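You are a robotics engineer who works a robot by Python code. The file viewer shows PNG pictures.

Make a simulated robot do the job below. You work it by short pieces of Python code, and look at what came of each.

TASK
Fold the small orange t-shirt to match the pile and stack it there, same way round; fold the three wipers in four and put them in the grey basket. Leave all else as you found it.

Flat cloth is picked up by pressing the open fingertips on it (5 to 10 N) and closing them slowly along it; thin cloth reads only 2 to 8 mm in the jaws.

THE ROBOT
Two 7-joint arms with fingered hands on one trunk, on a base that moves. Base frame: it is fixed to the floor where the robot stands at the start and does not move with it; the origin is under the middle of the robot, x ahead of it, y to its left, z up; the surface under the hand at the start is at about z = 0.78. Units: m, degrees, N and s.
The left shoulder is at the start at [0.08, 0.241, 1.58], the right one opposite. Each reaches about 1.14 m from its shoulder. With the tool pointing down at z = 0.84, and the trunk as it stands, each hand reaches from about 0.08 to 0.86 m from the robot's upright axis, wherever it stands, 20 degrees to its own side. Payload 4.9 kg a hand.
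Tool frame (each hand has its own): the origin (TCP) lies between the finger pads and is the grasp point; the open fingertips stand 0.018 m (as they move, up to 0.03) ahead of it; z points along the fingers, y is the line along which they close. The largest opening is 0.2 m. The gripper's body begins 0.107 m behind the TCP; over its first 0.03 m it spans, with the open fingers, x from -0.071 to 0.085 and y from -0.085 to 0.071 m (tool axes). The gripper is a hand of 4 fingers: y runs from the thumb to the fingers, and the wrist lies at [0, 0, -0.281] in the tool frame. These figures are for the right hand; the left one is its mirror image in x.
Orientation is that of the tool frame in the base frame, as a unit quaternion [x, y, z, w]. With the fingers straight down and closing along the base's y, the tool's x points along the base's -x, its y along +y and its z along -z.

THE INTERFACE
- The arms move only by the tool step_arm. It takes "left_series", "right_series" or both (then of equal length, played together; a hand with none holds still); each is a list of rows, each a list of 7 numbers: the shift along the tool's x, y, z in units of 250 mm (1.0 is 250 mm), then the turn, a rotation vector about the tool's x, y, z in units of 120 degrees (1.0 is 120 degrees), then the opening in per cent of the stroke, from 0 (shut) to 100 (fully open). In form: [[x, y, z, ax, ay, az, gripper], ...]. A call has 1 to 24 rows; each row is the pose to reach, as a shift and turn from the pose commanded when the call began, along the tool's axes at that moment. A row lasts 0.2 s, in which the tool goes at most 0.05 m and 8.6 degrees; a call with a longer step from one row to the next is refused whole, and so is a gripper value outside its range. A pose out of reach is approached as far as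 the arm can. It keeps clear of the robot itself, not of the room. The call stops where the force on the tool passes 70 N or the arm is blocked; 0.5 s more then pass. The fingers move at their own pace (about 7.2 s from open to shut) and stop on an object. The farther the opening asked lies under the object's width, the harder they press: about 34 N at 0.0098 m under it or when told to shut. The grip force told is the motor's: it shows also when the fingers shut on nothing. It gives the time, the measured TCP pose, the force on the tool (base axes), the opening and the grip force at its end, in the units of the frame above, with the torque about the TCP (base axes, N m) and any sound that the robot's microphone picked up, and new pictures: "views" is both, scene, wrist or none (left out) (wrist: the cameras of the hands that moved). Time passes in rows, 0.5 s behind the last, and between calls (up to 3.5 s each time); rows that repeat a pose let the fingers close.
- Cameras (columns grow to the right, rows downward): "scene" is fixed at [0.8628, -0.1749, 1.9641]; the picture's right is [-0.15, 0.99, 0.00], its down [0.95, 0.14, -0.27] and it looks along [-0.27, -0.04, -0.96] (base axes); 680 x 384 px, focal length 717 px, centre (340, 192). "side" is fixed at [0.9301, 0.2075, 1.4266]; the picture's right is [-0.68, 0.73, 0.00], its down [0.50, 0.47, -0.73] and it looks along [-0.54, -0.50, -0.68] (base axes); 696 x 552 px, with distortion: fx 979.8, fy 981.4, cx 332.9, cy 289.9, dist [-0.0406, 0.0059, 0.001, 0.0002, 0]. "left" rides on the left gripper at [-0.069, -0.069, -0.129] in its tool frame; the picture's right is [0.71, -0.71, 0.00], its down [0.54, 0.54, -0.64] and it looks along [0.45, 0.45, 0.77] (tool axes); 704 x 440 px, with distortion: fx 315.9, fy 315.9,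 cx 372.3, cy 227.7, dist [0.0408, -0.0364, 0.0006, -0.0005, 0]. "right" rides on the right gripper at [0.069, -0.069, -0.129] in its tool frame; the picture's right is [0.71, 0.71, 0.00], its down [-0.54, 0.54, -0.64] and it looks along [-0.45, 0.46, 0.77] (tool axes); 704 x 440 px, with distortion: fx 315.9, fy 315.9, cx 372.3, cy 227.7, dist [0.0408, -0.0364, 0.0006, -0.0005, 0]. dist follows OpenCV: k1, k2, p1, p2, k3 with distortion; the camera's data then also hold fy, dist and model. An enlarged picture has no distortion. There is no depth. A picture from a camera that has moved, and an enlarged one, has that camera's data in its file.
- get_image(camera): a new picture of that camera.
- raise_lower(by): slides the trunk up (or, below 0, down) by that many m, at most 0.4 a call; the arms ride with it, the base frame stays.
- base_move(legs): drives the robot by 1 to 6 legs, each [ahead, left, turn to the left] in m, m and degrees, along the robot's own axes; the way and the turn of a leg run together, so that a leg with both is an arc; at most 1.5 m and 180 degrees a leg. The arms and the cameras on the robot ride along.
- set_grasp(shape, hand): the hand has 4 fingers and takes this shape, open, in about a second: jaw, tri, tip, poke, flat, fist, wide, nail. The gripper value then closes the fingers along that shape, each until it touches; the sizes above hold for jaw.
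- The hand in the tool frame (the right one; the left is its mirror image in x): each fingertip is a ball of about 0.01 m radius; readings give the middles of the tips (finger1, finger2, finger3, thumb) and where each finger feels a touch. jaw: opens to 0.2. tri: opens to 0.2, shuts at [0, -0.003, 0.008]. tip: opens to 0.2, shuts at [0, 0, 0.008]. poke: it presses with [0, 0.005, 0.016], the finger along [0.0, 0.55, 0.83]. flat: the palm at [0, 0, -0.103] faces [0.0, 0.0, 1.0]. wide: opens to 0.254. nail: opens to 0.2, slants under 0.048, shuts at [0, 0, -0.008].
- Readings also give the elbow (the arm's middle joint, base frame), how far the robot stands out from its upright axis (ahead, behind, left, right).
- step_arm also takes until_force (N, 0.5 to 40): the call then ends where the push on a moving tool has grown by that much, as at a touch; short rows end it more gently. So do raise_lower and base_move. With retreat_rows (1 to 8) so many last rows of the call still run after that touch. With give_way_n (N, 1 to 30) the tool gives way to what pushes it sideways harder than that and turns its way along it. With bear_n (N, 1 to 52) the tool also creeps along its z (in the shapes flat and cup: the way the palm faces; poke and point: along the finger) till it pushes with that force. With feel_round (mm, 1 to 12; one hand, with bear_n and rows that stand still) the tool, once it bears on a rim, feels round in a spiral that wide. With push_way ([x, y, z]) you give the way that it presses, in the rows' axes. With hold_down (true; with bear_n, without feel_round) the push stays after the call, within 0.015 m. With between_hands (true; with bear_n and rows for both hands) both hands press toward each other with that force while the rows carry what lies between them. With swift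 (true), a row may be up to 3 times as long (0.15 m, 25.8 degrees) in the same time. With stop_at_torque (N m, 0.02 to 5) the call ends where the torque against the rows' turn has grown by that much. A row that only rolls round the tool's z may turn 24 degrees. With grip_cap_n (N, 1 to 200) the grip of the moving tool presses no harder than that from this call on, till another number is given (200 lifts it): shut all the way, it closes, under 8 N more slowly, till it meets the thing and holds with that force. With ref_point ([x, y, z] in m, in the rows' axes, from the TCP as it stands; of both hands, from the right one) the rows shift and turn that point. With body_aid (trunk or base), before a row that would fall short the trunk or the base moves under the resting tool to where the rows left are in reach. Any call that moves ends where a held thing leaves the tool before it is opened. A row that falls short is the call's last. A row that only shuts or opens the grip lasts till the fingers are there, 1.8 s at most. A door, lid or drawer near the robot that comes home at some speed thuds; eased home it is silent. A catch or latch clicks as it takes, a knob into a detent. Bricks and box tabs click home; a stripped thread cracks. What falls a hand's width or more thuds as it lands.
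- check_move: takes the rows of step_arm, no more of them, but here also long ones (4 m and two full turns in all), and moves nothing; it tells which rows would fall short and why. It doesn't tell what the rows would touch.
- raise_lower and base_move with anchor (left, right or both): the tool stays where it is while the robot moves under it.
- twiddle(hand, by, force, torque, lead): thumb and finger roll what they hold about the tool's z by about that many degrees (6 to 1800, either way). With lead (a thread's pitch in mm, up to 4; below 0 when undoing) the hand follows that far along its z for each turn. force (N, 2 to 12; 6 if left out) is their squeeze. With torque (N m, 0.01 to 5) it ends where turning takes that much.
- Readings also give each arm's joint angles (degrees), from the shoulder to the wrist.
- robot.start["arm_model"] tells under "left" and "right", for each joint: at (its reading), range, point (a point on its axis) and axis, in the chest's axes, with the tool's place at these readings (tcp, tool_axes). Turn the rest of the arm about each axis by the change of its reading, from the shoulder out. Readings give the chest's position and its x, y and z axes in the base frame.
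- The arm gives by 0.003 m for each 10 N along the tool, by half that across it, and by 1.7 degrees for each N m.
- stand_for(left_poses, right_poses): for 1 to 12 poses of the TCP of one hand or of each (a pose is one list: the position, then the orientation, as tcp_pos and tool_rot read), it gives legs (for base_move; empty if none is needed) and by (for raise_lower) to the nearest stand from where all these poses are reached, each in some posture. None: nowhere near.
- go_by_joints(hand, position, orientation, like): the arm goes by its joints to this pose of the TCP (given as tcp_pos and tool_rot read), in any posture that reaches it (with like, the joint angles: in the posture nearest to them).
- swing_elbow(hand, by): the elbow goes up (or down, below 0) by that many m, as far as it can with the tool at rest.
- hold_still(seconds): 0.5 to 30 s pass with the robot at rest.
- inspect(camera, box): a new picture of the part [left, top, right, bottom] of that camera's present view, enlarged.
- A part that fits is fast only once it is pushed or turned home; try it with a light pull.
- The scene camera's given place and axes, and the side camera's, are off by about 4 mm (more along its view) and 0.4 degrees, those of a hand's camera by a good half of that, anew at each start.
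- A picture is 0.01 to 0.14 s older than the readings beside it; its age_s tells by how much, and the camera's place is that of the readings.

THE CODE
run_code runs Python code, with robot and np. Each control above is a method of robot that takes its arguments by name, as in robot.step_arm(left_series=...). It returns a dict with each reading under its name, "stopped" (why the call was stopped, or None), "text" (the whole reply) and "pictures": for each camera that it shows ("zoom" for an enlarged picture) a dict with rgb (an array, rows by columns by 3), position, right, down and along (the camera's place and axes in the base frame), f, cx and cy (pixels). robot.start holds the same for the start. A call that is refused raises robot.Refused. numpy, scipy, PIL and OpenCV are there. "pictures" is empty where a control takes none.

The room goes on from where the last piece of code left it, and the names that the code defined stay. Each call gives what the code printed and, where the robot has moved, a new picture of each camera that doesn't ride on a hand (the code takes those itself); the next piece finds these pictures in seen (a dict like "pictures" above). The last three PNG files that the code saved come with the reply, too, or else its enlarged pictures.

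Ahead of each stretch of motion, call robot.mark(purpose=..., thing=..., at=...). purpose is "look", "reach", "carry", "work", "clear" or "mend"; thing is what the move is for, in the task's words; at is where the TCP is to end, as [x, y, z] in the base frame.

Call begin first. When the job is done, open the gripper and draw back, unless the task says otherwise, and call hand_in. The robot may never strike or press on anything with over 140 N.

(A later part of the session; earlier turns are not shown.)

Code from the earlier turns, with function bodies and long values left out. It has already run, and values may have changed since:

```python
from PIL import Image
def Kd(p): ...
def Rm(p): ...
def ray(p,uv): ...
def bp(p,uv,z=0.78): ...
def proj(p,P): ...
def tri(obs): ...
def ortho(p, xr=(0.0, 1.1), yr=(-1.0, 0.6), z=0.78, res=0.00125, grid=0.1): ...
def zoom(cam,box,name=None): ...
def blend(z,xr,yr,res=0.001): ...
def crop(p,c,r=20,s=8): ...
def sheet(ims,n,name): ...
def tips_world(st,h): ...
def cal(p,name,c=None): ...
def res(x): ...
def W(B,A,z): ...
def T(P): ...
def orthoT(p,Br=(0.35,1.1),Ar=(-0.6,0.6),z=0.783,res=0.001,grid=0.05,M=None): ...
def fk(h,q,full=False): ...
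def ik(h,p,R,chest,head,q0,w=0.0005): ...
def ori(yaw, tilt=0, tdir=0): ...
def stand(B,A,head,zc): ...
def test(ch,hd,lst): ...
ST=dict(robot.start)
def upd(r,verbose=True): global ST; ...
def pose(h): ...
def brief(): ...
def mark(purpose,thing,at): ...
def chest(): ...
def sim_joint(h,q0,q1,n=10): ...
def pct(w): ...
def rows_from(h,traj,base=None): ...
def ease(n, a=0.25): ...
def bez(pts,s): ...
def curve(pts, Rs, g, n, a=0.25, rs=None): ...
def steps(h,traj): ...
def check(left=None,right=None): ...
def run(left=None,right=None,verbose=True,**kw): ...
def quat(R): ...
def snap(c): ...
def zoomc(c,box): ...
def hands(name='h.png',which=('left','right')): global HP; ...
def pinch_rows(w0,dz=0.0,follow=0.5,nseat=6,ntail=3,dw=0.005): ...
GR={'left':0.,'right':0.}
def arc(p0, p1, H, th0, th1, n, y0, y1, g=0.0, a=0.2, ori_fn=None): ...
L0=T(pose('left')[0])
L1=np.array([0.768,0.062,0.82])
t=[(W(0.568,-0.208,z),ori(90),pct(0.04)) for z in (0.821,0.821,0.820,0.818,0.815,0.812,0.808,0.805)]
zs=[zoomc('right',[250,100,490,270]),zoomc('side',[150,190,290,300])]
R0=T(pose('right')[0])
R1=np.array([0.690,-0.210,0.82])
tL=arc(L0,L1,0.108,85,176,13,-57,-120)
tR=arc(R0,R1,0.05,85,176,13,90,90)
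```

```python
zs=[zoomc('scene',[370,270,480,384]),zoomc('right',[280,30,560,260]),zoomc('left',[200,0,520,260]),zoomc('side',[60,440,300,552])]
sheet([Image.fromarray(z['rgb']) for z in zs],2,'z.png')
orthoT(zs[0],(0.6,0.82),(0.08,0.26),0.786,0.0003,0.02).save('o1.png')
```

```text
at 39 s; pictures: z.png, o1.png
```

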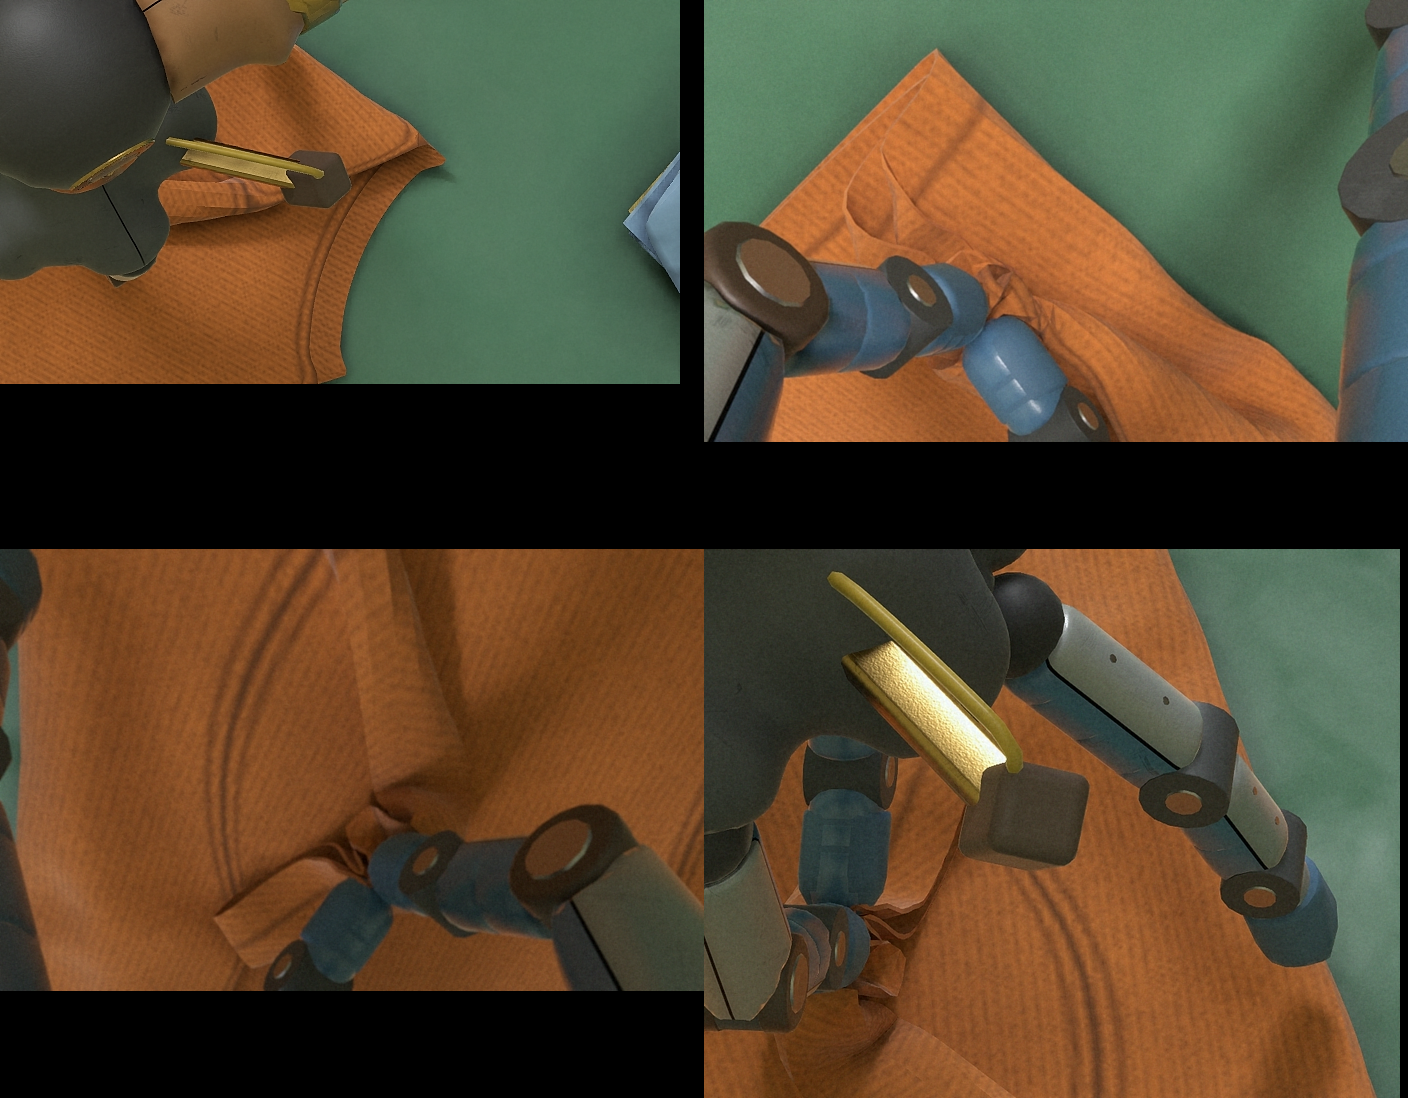

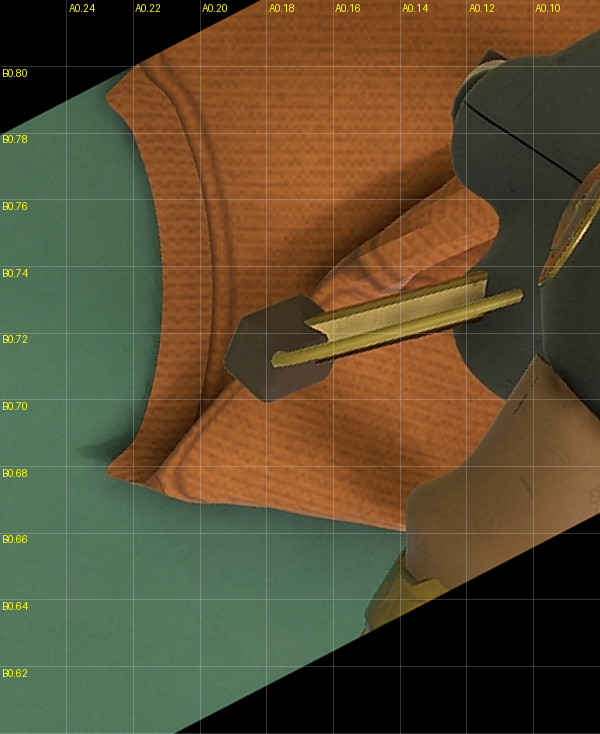

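```python
def P3(h): return T(pose(h)[0])
def yaw(h):
    y=T(pose(h)[1][:,1]); return np.degrees(np.arctan2(y[1],y[0]))
def cv(pts,ys,g,n,a=0.25,rs=None): return curve([W(*p) for p in pts],[ori(y) if np.isscalar(y) else y for y in ys],g,n,a,rs)
tL=cv([P3('left'),(0.73,0.07,0.895),(0.612,0.08,0.884)],[-120,-85],0,10)+cv([(0.612,0.08,0.884),(0.70,0.078,0.888),(0.735,0.072,0.818)],[-85,-112],0,10)
tR=cv([P3('right'),(0.67,-0.21,0.842),(0.625,-0.21,0.838)],[90,90],0,10)+cv([(0.625,-0.21,0.838),(0.66,-0.213,0.84),(0.674,-0.215,0.816)],[90,90],0,10)
print(steps('left',tL),steps('right',tR))
mark('mend','small orange t-shirt',W(0.735,0.072,0.818))
run(tL,tR); hands()
sheet([orthoT(snap('scene'),(0.5,0.95),(-0.35,0.3),0.786),orthoT(snap('side'),(0.5,0.95),(-0.35,0.3),0.786),orthoT(HP['left'],(0.5,0.95),(-0.35,0.3),0.786),orthoT(HP['right'],(0.5,0.95),(-0.35,0.3),0.786)],2,'o1.png')
```

```text
(np.float64(0.0216), np.float64(4.3)) (np.float64(0.0083), np.float64(0.3))
t 43.1 stopped: None | base [0.0602, -0.0373, -13.6] chest z 1.5161
  left [0.7348 0.0719 0.8186] yaw -112 z [ 0.  0. -1.] w 0.0124 gf 33.8 F [-0.4  0.2  0.4] q [12, 30, -54, 70, 24, -90, -80] el [0.37 0.27 1.14]
  right [ 0.6744 -0.2151  0.8163] yaw 90 z [-0.  0. -1.] w 0.0169 gf 15.3 F [ 0.1  0.9 -0.8] q [-3, 6, 5, 93, 0, -99, -86] el [ 0.26 -0.24  1.08]
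at 45 s; pictures: scene, side, h.png, o1.png
```

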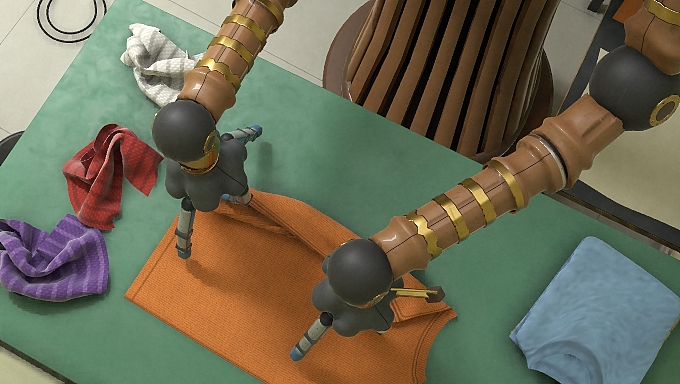

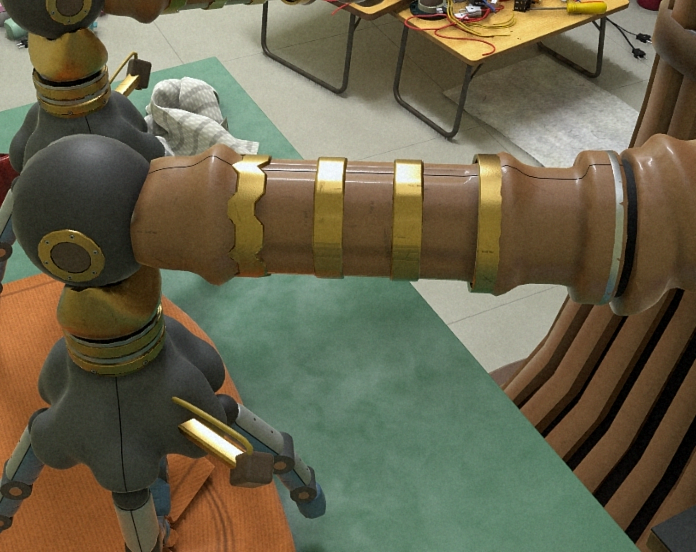

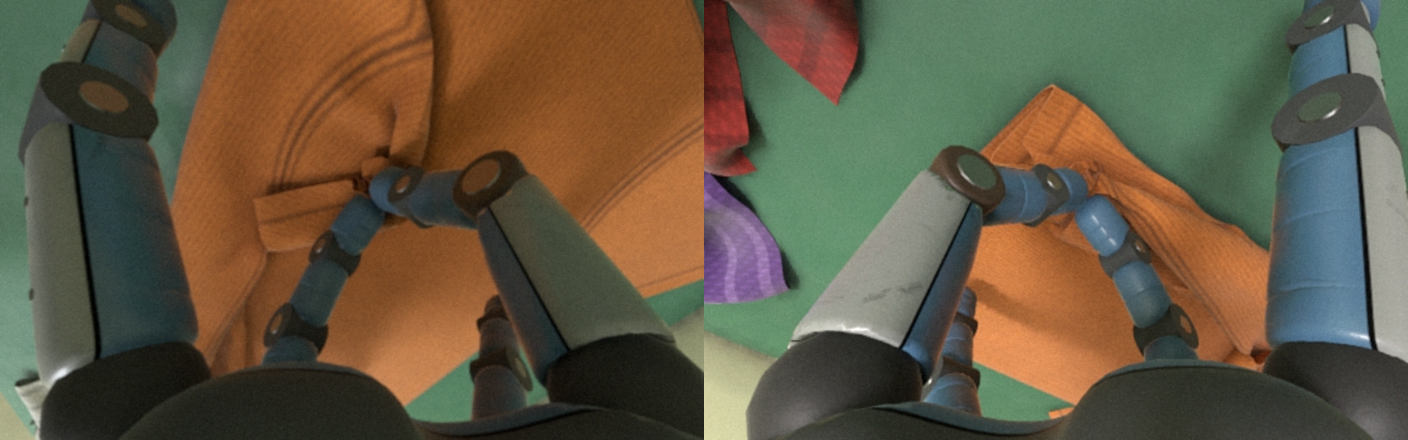

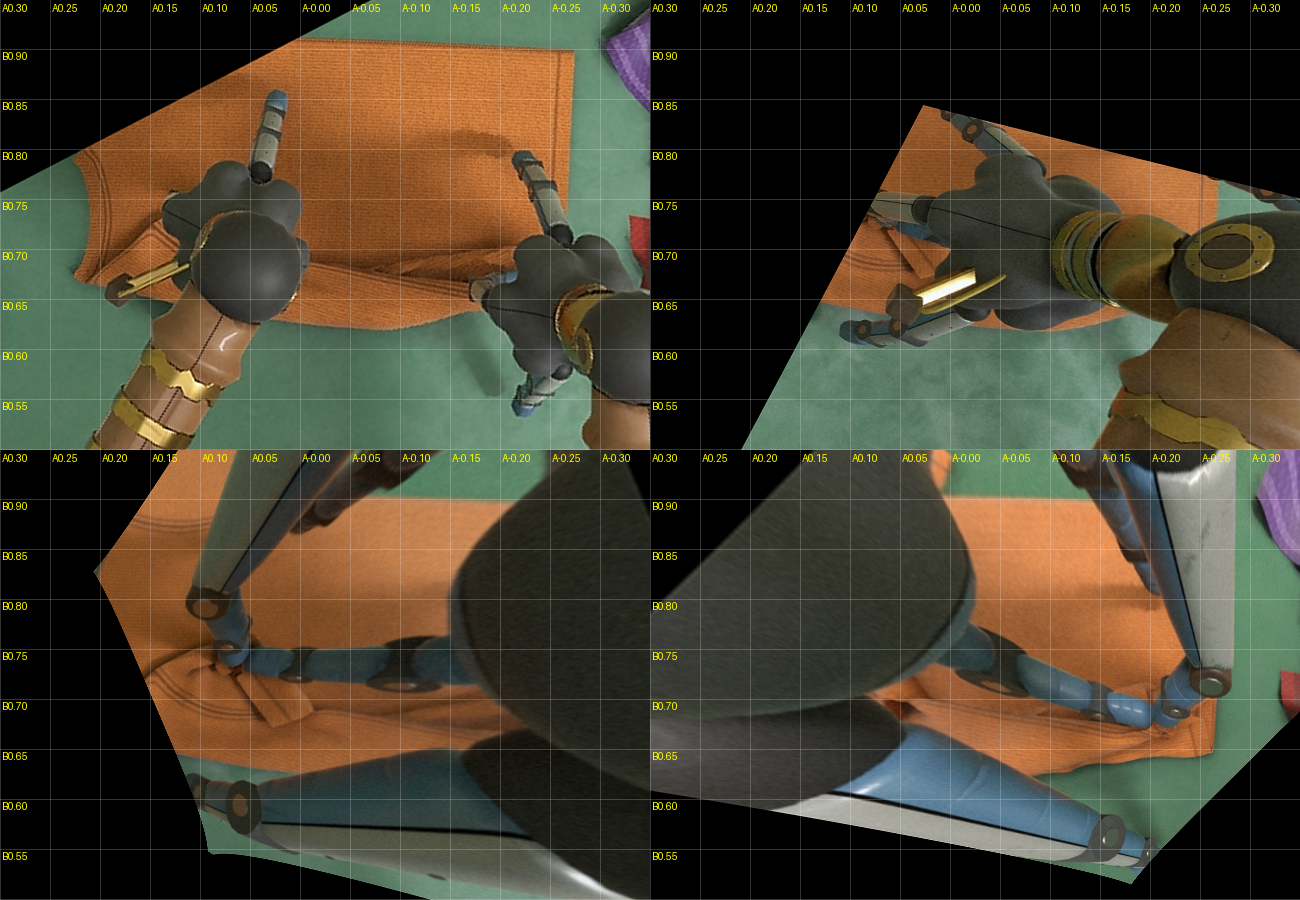

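```python
tL=cv([P3('left'),(0.75,0.07,0.822),(0.764,0.068,0.818)],[-112,-115],0,5)
tR=cv([P3('right'),(0.684,-0.216,0.816)],[90,90],0,5)
mark('work','small orange t-shirt',W(0.764,0.068,0.818))
run(tL,tR,verbose=False)
g=pct(0.04)
tL=cv([(0.764,0.068,0.818),(0.768,0.068,0.820)],[-115,-115],g,6,0)+cv([(0.768,0.068,0.820),(0.785,0.068,0.85),(0.80,0.07,0.90)],[-115,-100],g,8)
tR=cv([(0.684,-0.216,0.816),(0.688,-0.222,0.818)],[90,90],g,6,0)+cv([(0.688,-0.222,0.818),(0.71,-0.226,0.85),(0.76,-0.23,0.90)],[90,90],g,8)
mark('clear','small orange t-shirt',W(0.80,0.07,0.90))
run(tL,tR); hands()
def four(z=0.786,Br=(0.5,1.05),Ar=(-0.35,0.3)):
    sheet([orthoT(snap('scene'),Br,Ar,z),orthoT(snap('side'),Br,Ar,z),orthoT(HP['left'],Br,Ar,z),orthoT(HP['right'],Br,Ar,z)],2,'o1.png')
four()
```

```text
t 49.9 stopped: None | base [0.0602, -0.0373, -13.6] chest z 1.516
  left [0.8001 0.0703 0.9   ] yaw -100 z [ 0.01 -0.   -1.  ] w 0.0391 gf 0.0 F [-0.7  1.1 -1. ] q [7, 39, -48, 67, 27, -94, -70] el [0.43 0.26 1.18]
  right [ 0.7599 -0.2309  0.9005] yaw 90 z [-0.  0. -1.] w 0.0402 gf 0.1 F [-0.5 -0.2 -1.3] q [0, 18, 5, 89, -2, -107, -89] el [ 0.35 -0.24  1.1 ]
at 50 s; pictures: scene, side, h.png, o1.png
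```

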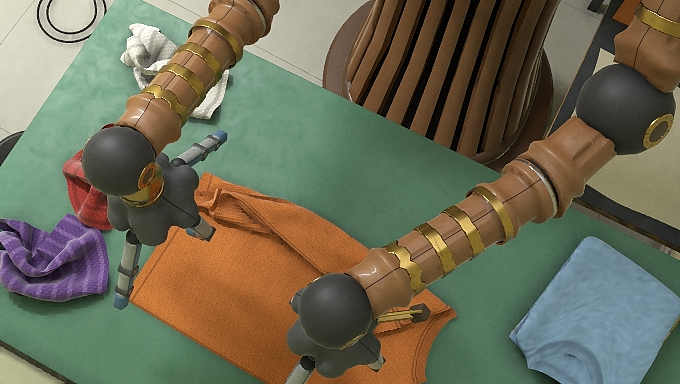

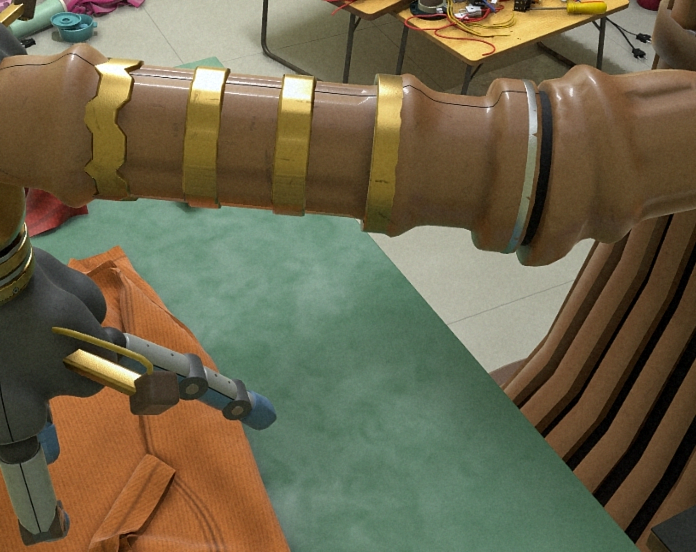

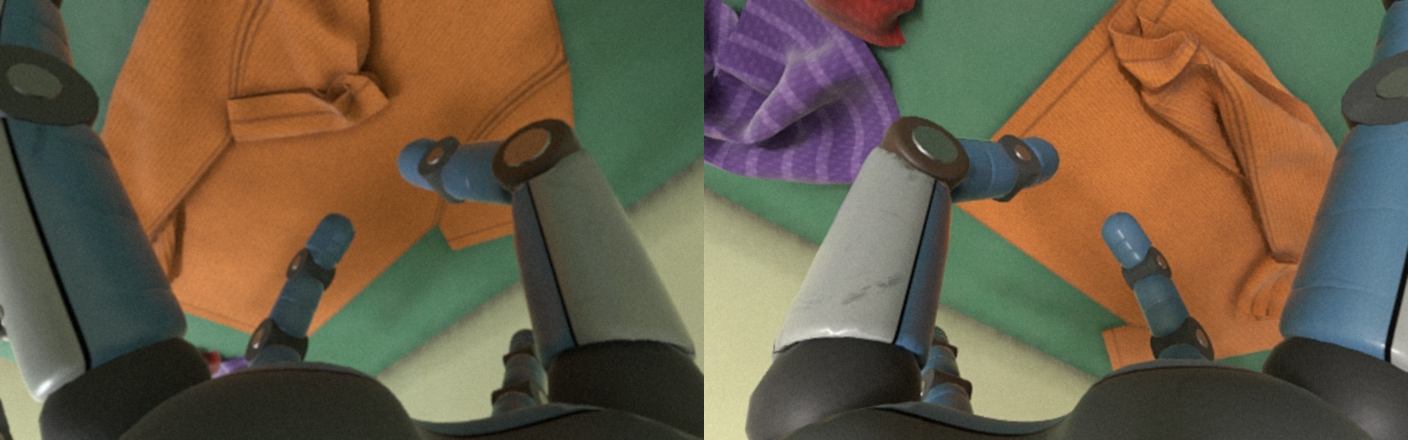

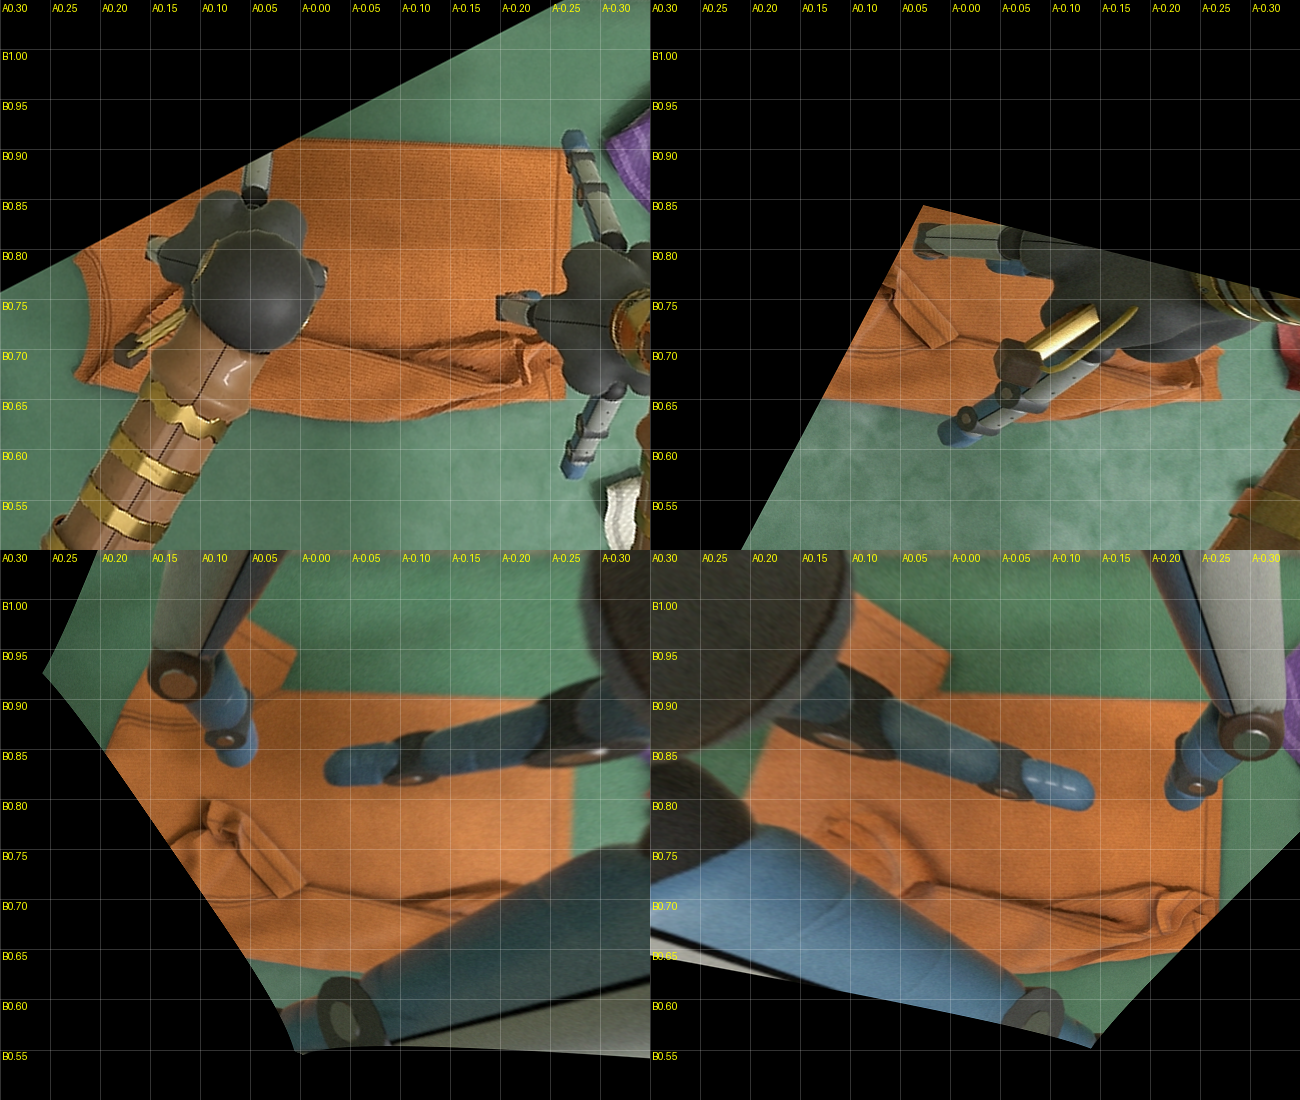

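```python
g=pct(0.045)
mark('reach','small orange t-shirt',W(0.97,0.123,0.80))
r=upd(robot.base_move(legs=[[0.036,-0.016,-10]],anchor='both')); print(T([*ST['robot x, y, heading'][:2],0]))
tL=cv([P3('left'),(0.87,0.10,0.89),(0.90,0.115,0.855)],[yaw('left'),-32],g,12)
tR=cv([P3('right'),(0.84,-0.232,0.89),(0.878,-0.233,0.84)],[yaw('right'),115],g,12)
r=check(tL,tR)
```

```text
t 52.0 stopped: None | base [0.0887, -0.0655, -23.7] chest z 1.5164
  left [0.7999 0.0706 0.8999] yaw -100 z [ 0.01 -0.01 -1.  ] w 0.0391 gf 0.0 F [-0.9  1.2  2. ] q [27, 27, -49, 85, 21, -102, -72] el [0.42 0.26 1.13]
  right [ 0.7604 -0.2296  0.9004] yaw 90 z [-0.  0. -1.] w 0.0402 gf 0.1 F [-0.5 -0.1 -1.2] q [-9, 19, -1, 88, 0, -106, -85] el [ 0.35 -0.27  1.11]
[ 0.10519221 -0.03305357  0.        ]
left max step (np.float64(0.0122), np.float64(6.9))
right max step (np.float64(0.0137), np.float64(2.6))
every row is in reach
left fingertips at the last pose, as now bent (base frame): [[0.774, -0.277, 0.868], [0.907, -0.209, 0.847], [1.001, -0.094, 0.869], [0.869, -0.162, 0.847]]
right fingertips at the last pose, as now bent (base frame): [[0.61, -0.522, 0.852], [0.751, -0.477, 0.832], [0.898, -0.491, 0.852], [0.757, -0.536, 0.832]]
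at 52 s; pictures: scene, side
```

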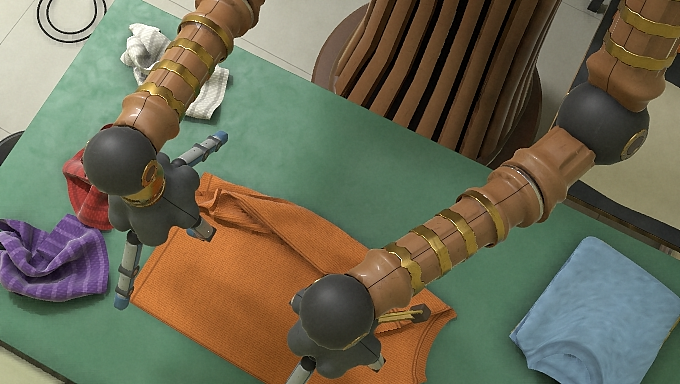

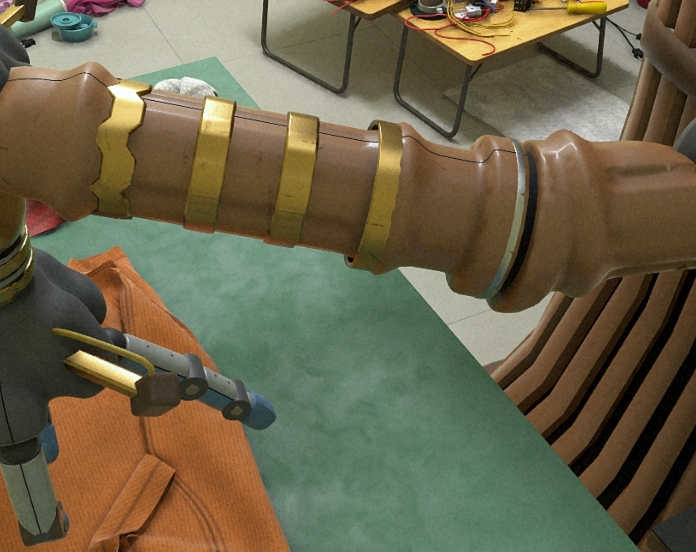

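```python
mark('reach','small orange t-shirt',W(0.97,0.123,0.80))
run(tL,tR,verbose=False)
r=upd(robot.raise_lower(by=-0.13,anchor='both'))
hands()
sheet([orthoT(HP['left'],(0.75,1.08),(-0.05,0.28),0.783,0.0005,0.02),orthoT(HP['right'],(0.68,1.01),(-0.40,-0.07),0.783,0.0005,0.02)],2,'o1.png')
```

```text
t 58.1 stopped: None | base [0.0886, -0.0654, -23.7] chest z 1.3885
  left [0.8999 0.1138 0.8559] yaw -32 z [ 0. -0. -1.] w 0.043 gf 0.1 F [-0.6  0.8  0.2] q [16, 38, -31, 74, 20, -106, -12] el [0.51 0.24 1.06]
  right [ 0.8778 -0.2332  0.8404] yaw 115 z [ 0.  0. -1.] w 0.0444 gf 0.0 F [ 0.6  0.1 -0.7] q [-5, 36, -5, 70, 3, -105, -110] el [ 0.46 -0.27  1.05]
at 58 s; pictures: scene, side, h.png, o1.png
```

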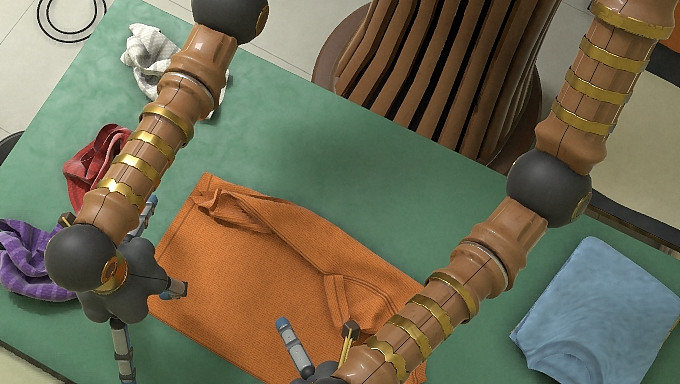

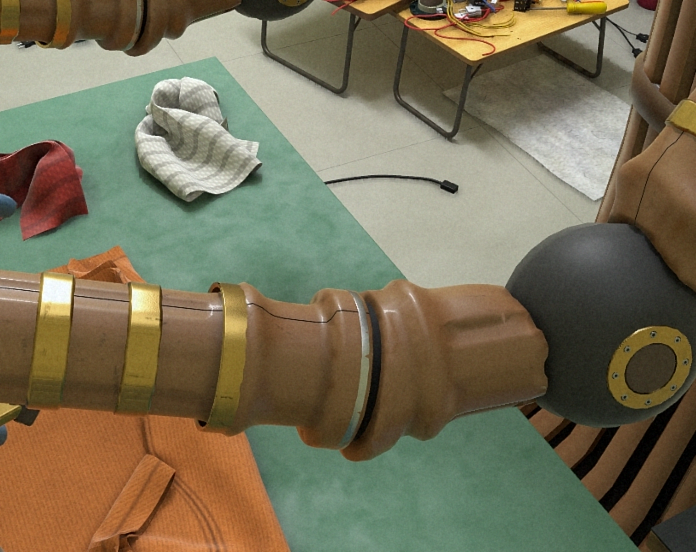

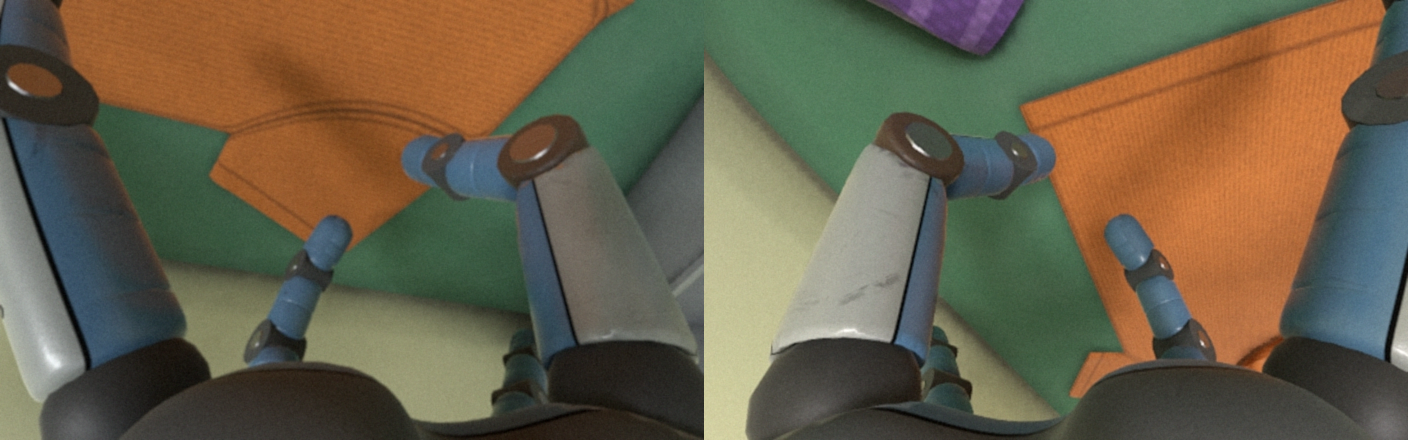

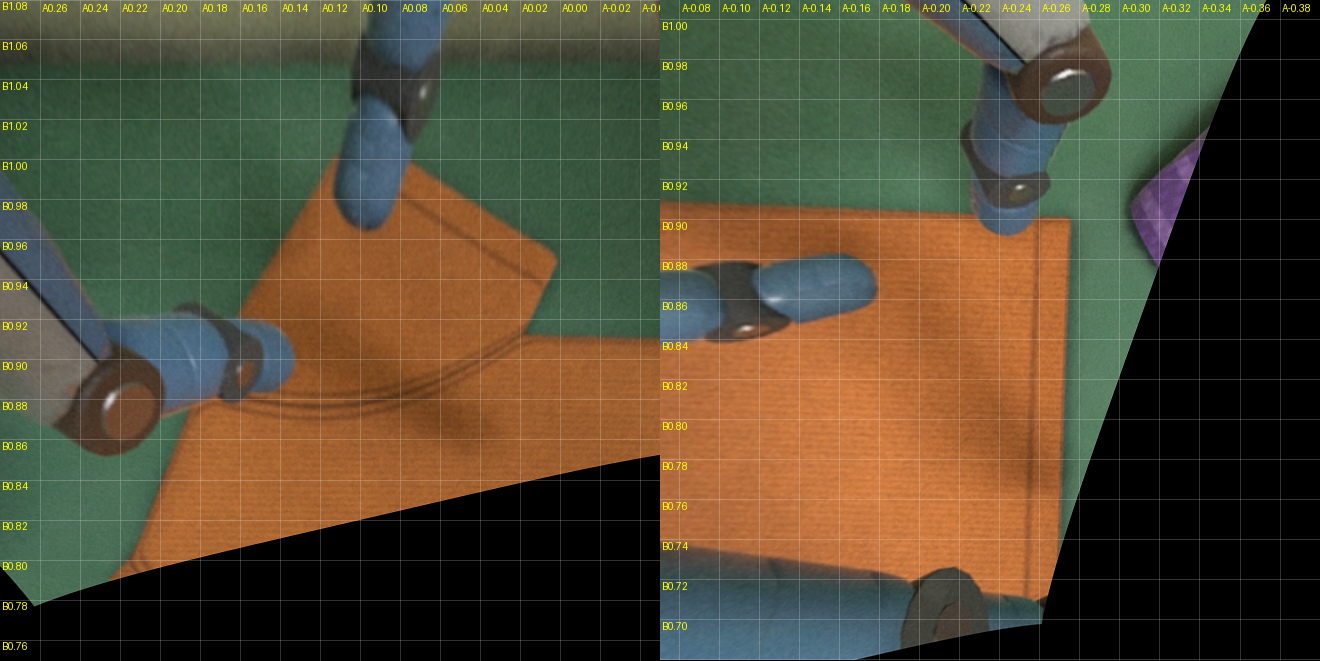

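```python
z=zoomc('left',[480,20,704,380]); Image.fromarray(z['rgb']).save('z.png')
orthoT(HP['left'],(0.7,1.3),(0.1,0.7),0.78,0.001,0.05).save('o1.png')
for uv in [(622,192),(660,140),(703,85),(700,270),(672,292)]:
    print(uv,[T(bp(HP['left'],uv,z))[:2].round(3) for z in (0.78,0.85,0.9)])
print(T(HP['left']['position']))
```

```text
(622, 192) [array([0.895, 0.305]), array([0.865, 0.232]), array([0.843, 0.179])]
(660, 140) [array([0.853, 0.301]), array([0.837, 0.229]), array([0.825, 0.177])]
(703, 85) [array([0.815, 0.3  ]), array([0.812, 0.228]), array([0.81 , 0.177])]
(700, 270) [array([0.953, 0.441]), array([0.902, 0.321]), array([0.866, 0.235])]
(672, 292) [array([0.986, 0.44 ]), array([0.924, 0.32 ]), array([0.88 , 0.235])]
[0.80589335 0.09145466 0.98382121]
at 58 s; pictures: z.png, o1.png
```

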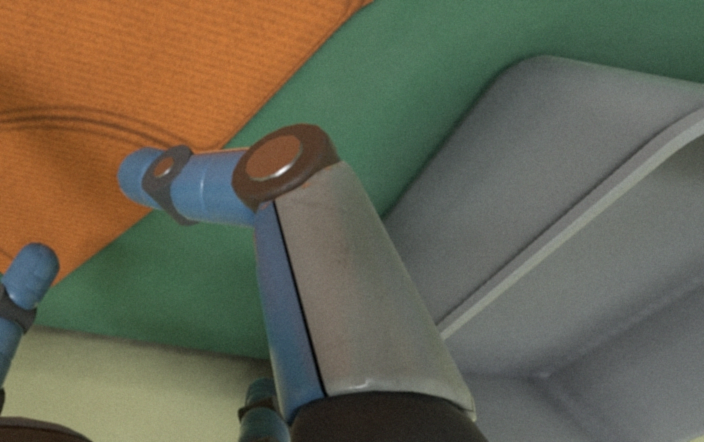

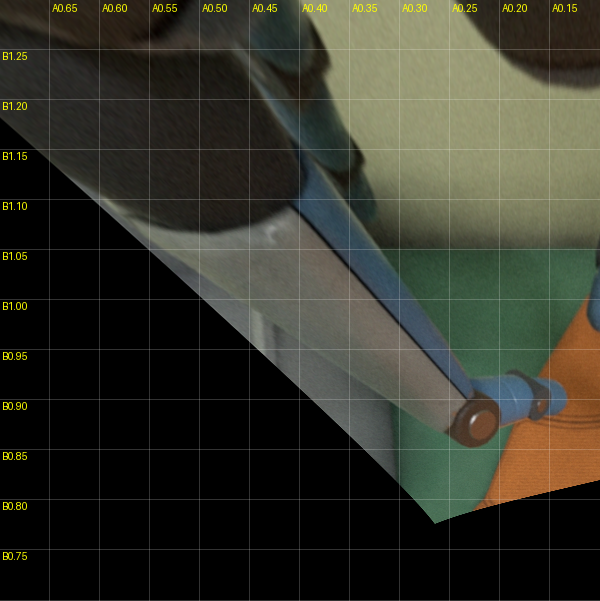

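```python
g=pct(0.045)
tL=cv([P3('left'),(0.962,0.122,0.85),(0.962,0.122,0.805)],[-32,-27],g,10)
tR=cv([P3('right'),(0.877,-0.2355,0.805)],[115,115],g,10)
r=check(tL,tR)
if 'every row' in r['text']:
    mark('reach','small orange t-shirt',W(0.962,0.122,0.80))
    run(tL,tR)
    mark('work','small orange t-shirt',W(0.942,0.132,0.80))
    r=upd(robot.step_arm(left_series=pinch_rows(0.045,0.003,follow=-0.5),right_series=pinch_rows(0.045,0.003,follow=0.5),bear_n=8,grip_cap_n=20)); GR={'left':0.,'right':0.}
    print(ST['left_fingertips'],ST['right_fingertips'])
    zs=[zoomc('left',[250,100,490,270]),zoomc('right',[250,100,490,270])]
    sheet([Image.fromarray(z['rgb']) for z in zs],2,'z.png')
```

```text
left max step (np.float64(0.011), np.float64(0.6))
right max step (np.float64(0.0043), np.float64(0.3))
every row is in reach
left fingertips at the last pose, as now bent (base frame): [[0.844, -0.299, 0.817], [0.971, -0.221, 0.795], [1.054, -0.097, 0.819], [0.927, -0.175, 0.796]]
right fingertips at the last pose, as now bent (base frame): [[0.608, -0.523, 0.817], [0.749, -0.477, 0.797], [0.897, -0.494, 0.816], [0.756, -0.54, 0.797]]
t 60.7 stopped: None | base [0.0886, -0.0654, -23.7] chest z 1.3884
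  left [0.9617 0.1214 0.8041] yaw -27 z [-0. -0. -1.] w 0.043 gf 0.0 F [0.2 1.1 0.7] q [10, 47, -28, 50, 20, -93, -12] el [0.55 0.22 1.11]
  right [ 0.8772 -0.2356  0.8046] yaw 115 z [-0.01 -0.   -1.  ] w 0.0444 gf 0.0 F [ 0.3 -0.5 -0.5] q [-5, 36, -5, 65, 3, -101, -109] el [ 0.46 -0.27  1.05]
t 64.5 stopped: None | base [0.0886, -0.0654, -23.7] chest z 1.3884
  left [0.9427 0.1315 0.7979] yaw -27 z [-0. -0. -1.] w 0.0137 gf 19.3 F [ 1.7 -2.8  8.3] q [13, 43, -29, 56, 19, -95, -12] el [0.54 0.23 1.09]
  right [ 0.8681 -0.2156  0.7989] yaw 115 z [-0.   -0.01 -1.  ] w 0.0109 gf 20.5 F [ 1.2 -1.6  7.1] q [-7, 35, -6, 67, 3, -101, -107] el [ 0.45 -0.26  1.04]
[[-0.1154, 0.0001, 0.006], [0.0002, 0.0099, 0.0027], [0.1157, 0.0006, 0.0076], [-0.0001, -0.0112, 0.0063]] [[0.1147, -0.0006, 0.006], [0.0003, 0.0065, 0.0029], [-0.1264, 0.0004, 0.0032], [-0.0001, -0.0112, 0.0062]]
at 65 s; pictures: scene, side, z.png
```

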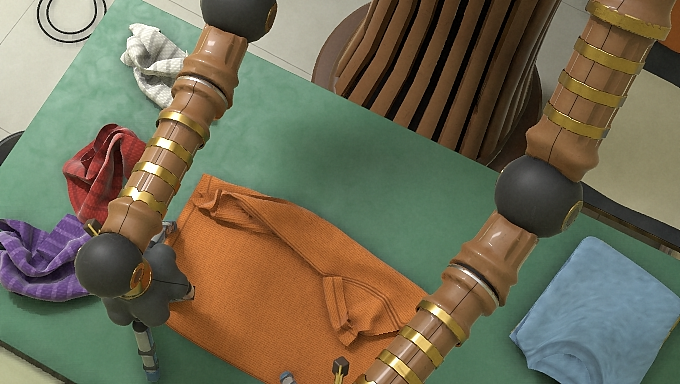

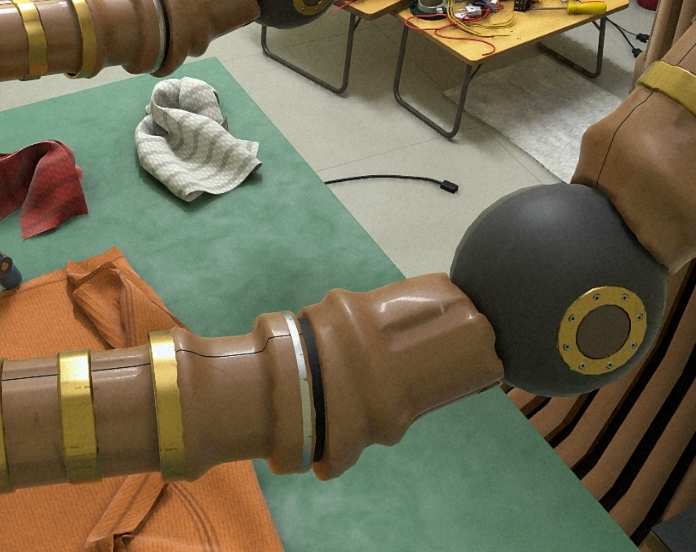

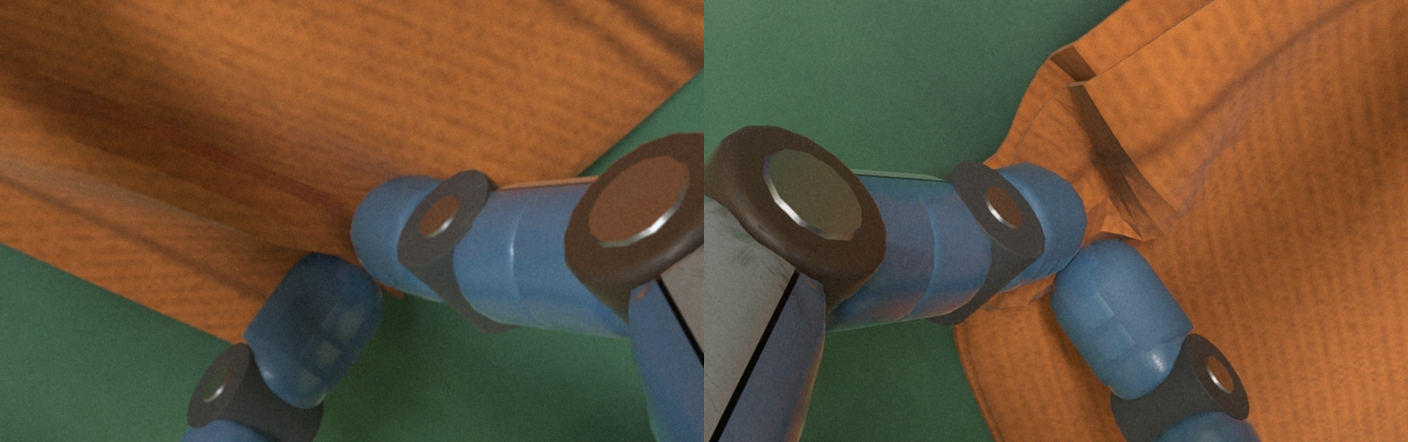

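```python
L0=P3('left');R0=P3('right')
L1=np.array([0.748,0.135,0.818]);R1=np.array([0.792,-0.220,0.816])
tL=arc(L0,L1,0.068,0,178,22,-27,-40); tR=arc(R0,R1,0.034,0,178,22,115,130)
r=check(tL,tR)
mark('work','small orange t-shirt',W(*L1))
run(tL,tR); hands(); four()
```

```text
left max step (np.float64(0.0162), np.float64(1.1))
right max step (np.float64(0.0068), np.float64(1.2))
every row is in reach
left fingertips at the last pose, as now bent (base frame): [[0.651, -0.174, 0.81], [0.755, -0.122, 0.813], [0.849, -0.056, 0.81], [0.745, -0.105, 0.81]]
right fingertips at the last pose, as now bent (base frame): [[0.57, -0.507, 0.807], [0.675, -0.46, 0.81], [0.794, -0.42, 0.812], [0.681, -0.477, 0.807]]
t 74.1 stopped: None | base [0.0886, -0.0654, -23.7] chest z 1.3865
  left [0.7466 0.1363 0.8164] yaw -40 z [-0.    0.01 -1.  ] w 0.013 gf 20.2 F [-0.6  0.9  2.3] q [39, 21, -53, 101, 17, -112, -17] el [0.37 0.28 0.98]
  right [ 0.7917 -0.2201  0.8137] yaw 130 z [-0.01  0.01 -1.  ] w 0.0109 gf 20.1 F [ 0.1 -0.1  0.3] q [-3, 25, -9, 85, 5, -110, -122] el [ 0.39 -0.28  1.  ]
at 75 s; pictures: scene, side, h.png, o1.png
```

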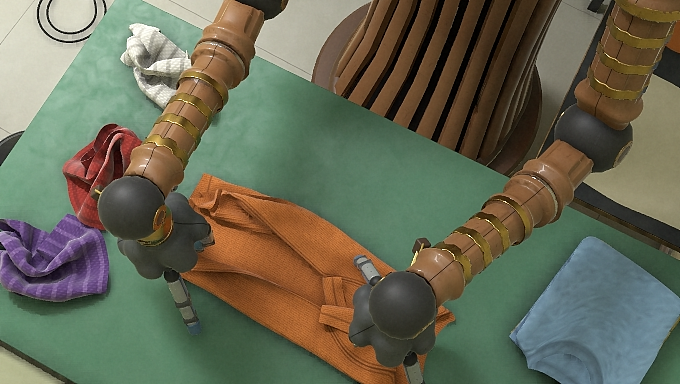

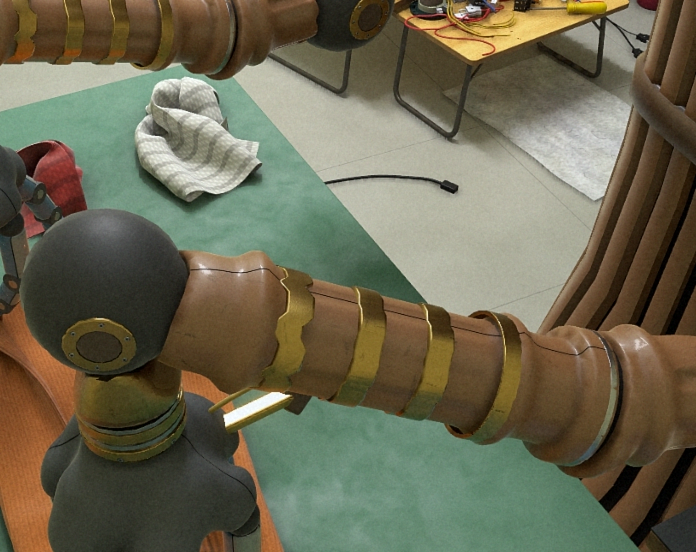

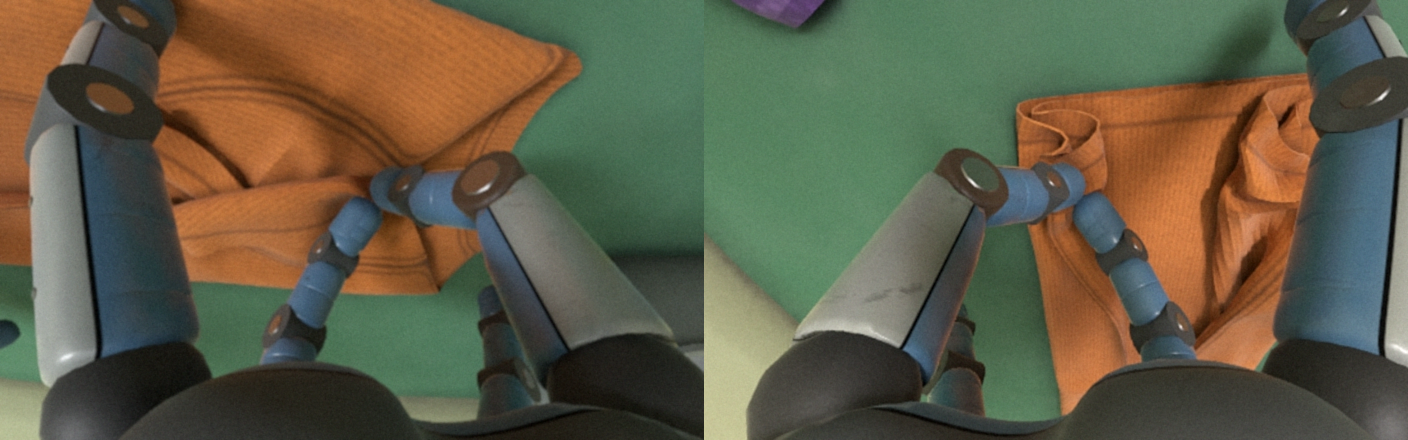

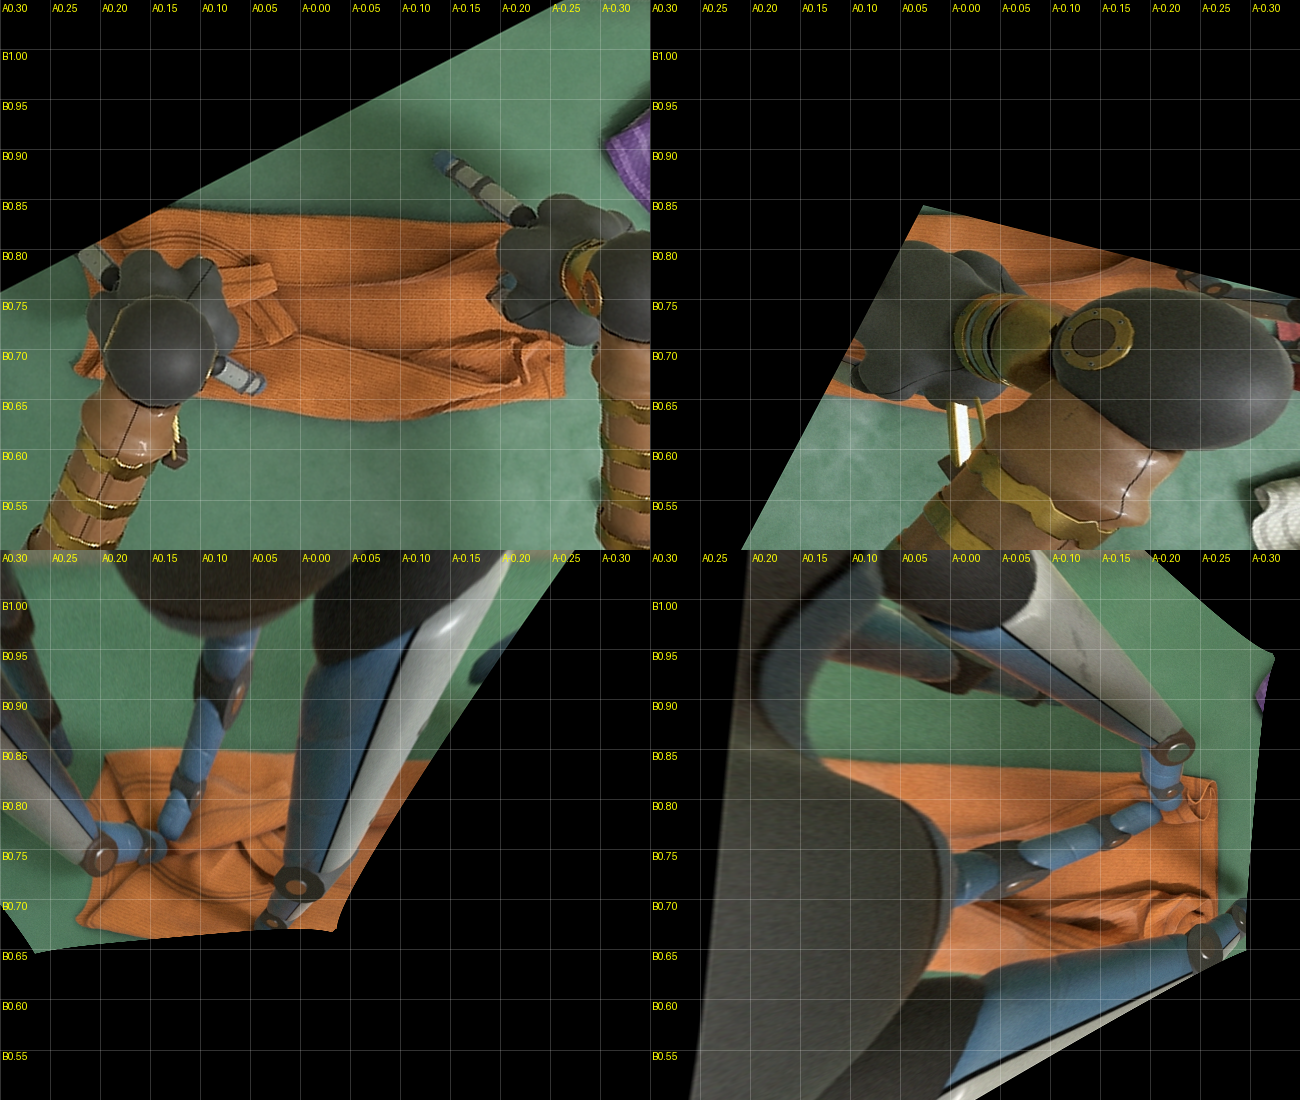

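```python
tL=cv([P3('left'),(0.728,0.137,0.816)],[-40,-40],0,4)
tR=cv([P3('right'),(0.786,-0.222,0.813)],[130,130],0,4)
g=pct(0.035)
tL+=cv([(0.728,0.137,0.816),(0.722,0.137,0.818)],[-40,-40],g,6,0)
tR+=cv([(0.786,-0.222,0.813),(0.781,-0.226,0.817)],[130,130],g,6,0)
mark('work','small orange t-shirt',W(0.724,0.137,0.817))
run(tL,tR)
mark('clear','small orange t-shirt',W(0.722,0.137,0.90))
r=upd(robot.raise_lower(by=0.085)); hands(); four()
```

```text
t 77.4 stopped: None | base [0.0886, -0.0654, -23.7] chest z 1.3865
  left [0.7223 0.137  0.8184] yaw -40 z [ 0. -0. -1.] w 0.0342 gf 0.0 F [0.5 0.1 0.1] q [42, 17, -53, 105, 15, -114, -19] el [0.35 0.27 0.97]
  right [ 0.7804 -0.2259  0.8165] yaw 130 z [ 0.01  0.   -1.  ] w 0.0351 gf 0.0 F [ 0.1  0.3 -0.5] q [-2, 23, -9, 88, 4, -110, -122] el [ 0.38 -0.28  0.99]
t 79.0 stopped: None | base [0.0886, -0.0654, -23.7] chest z 1.4712
  left [0.7223 0.1365 0.9029] yaw -40 z [ 0. -0. -1.] w 0.0342 gf 0.1 F [-0.8  0.2 -0.7] q [42, 18, -54, 105, 16, -114, -18] el [0.35 0.27 1.05]
  right [ 0.7808 -0.2253  0.9013] yaw 130 z [ 0.01  0.   -1.  ] w 0.0351 gf 0.1 F [ 0.3 -0.2 -1. ] q [-3, 23, -9, 88, 4, -110, -122] el [ 0.38 -0.28  1.08]
at 79 s; pictures: scene, side, h.png, o1.png
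```

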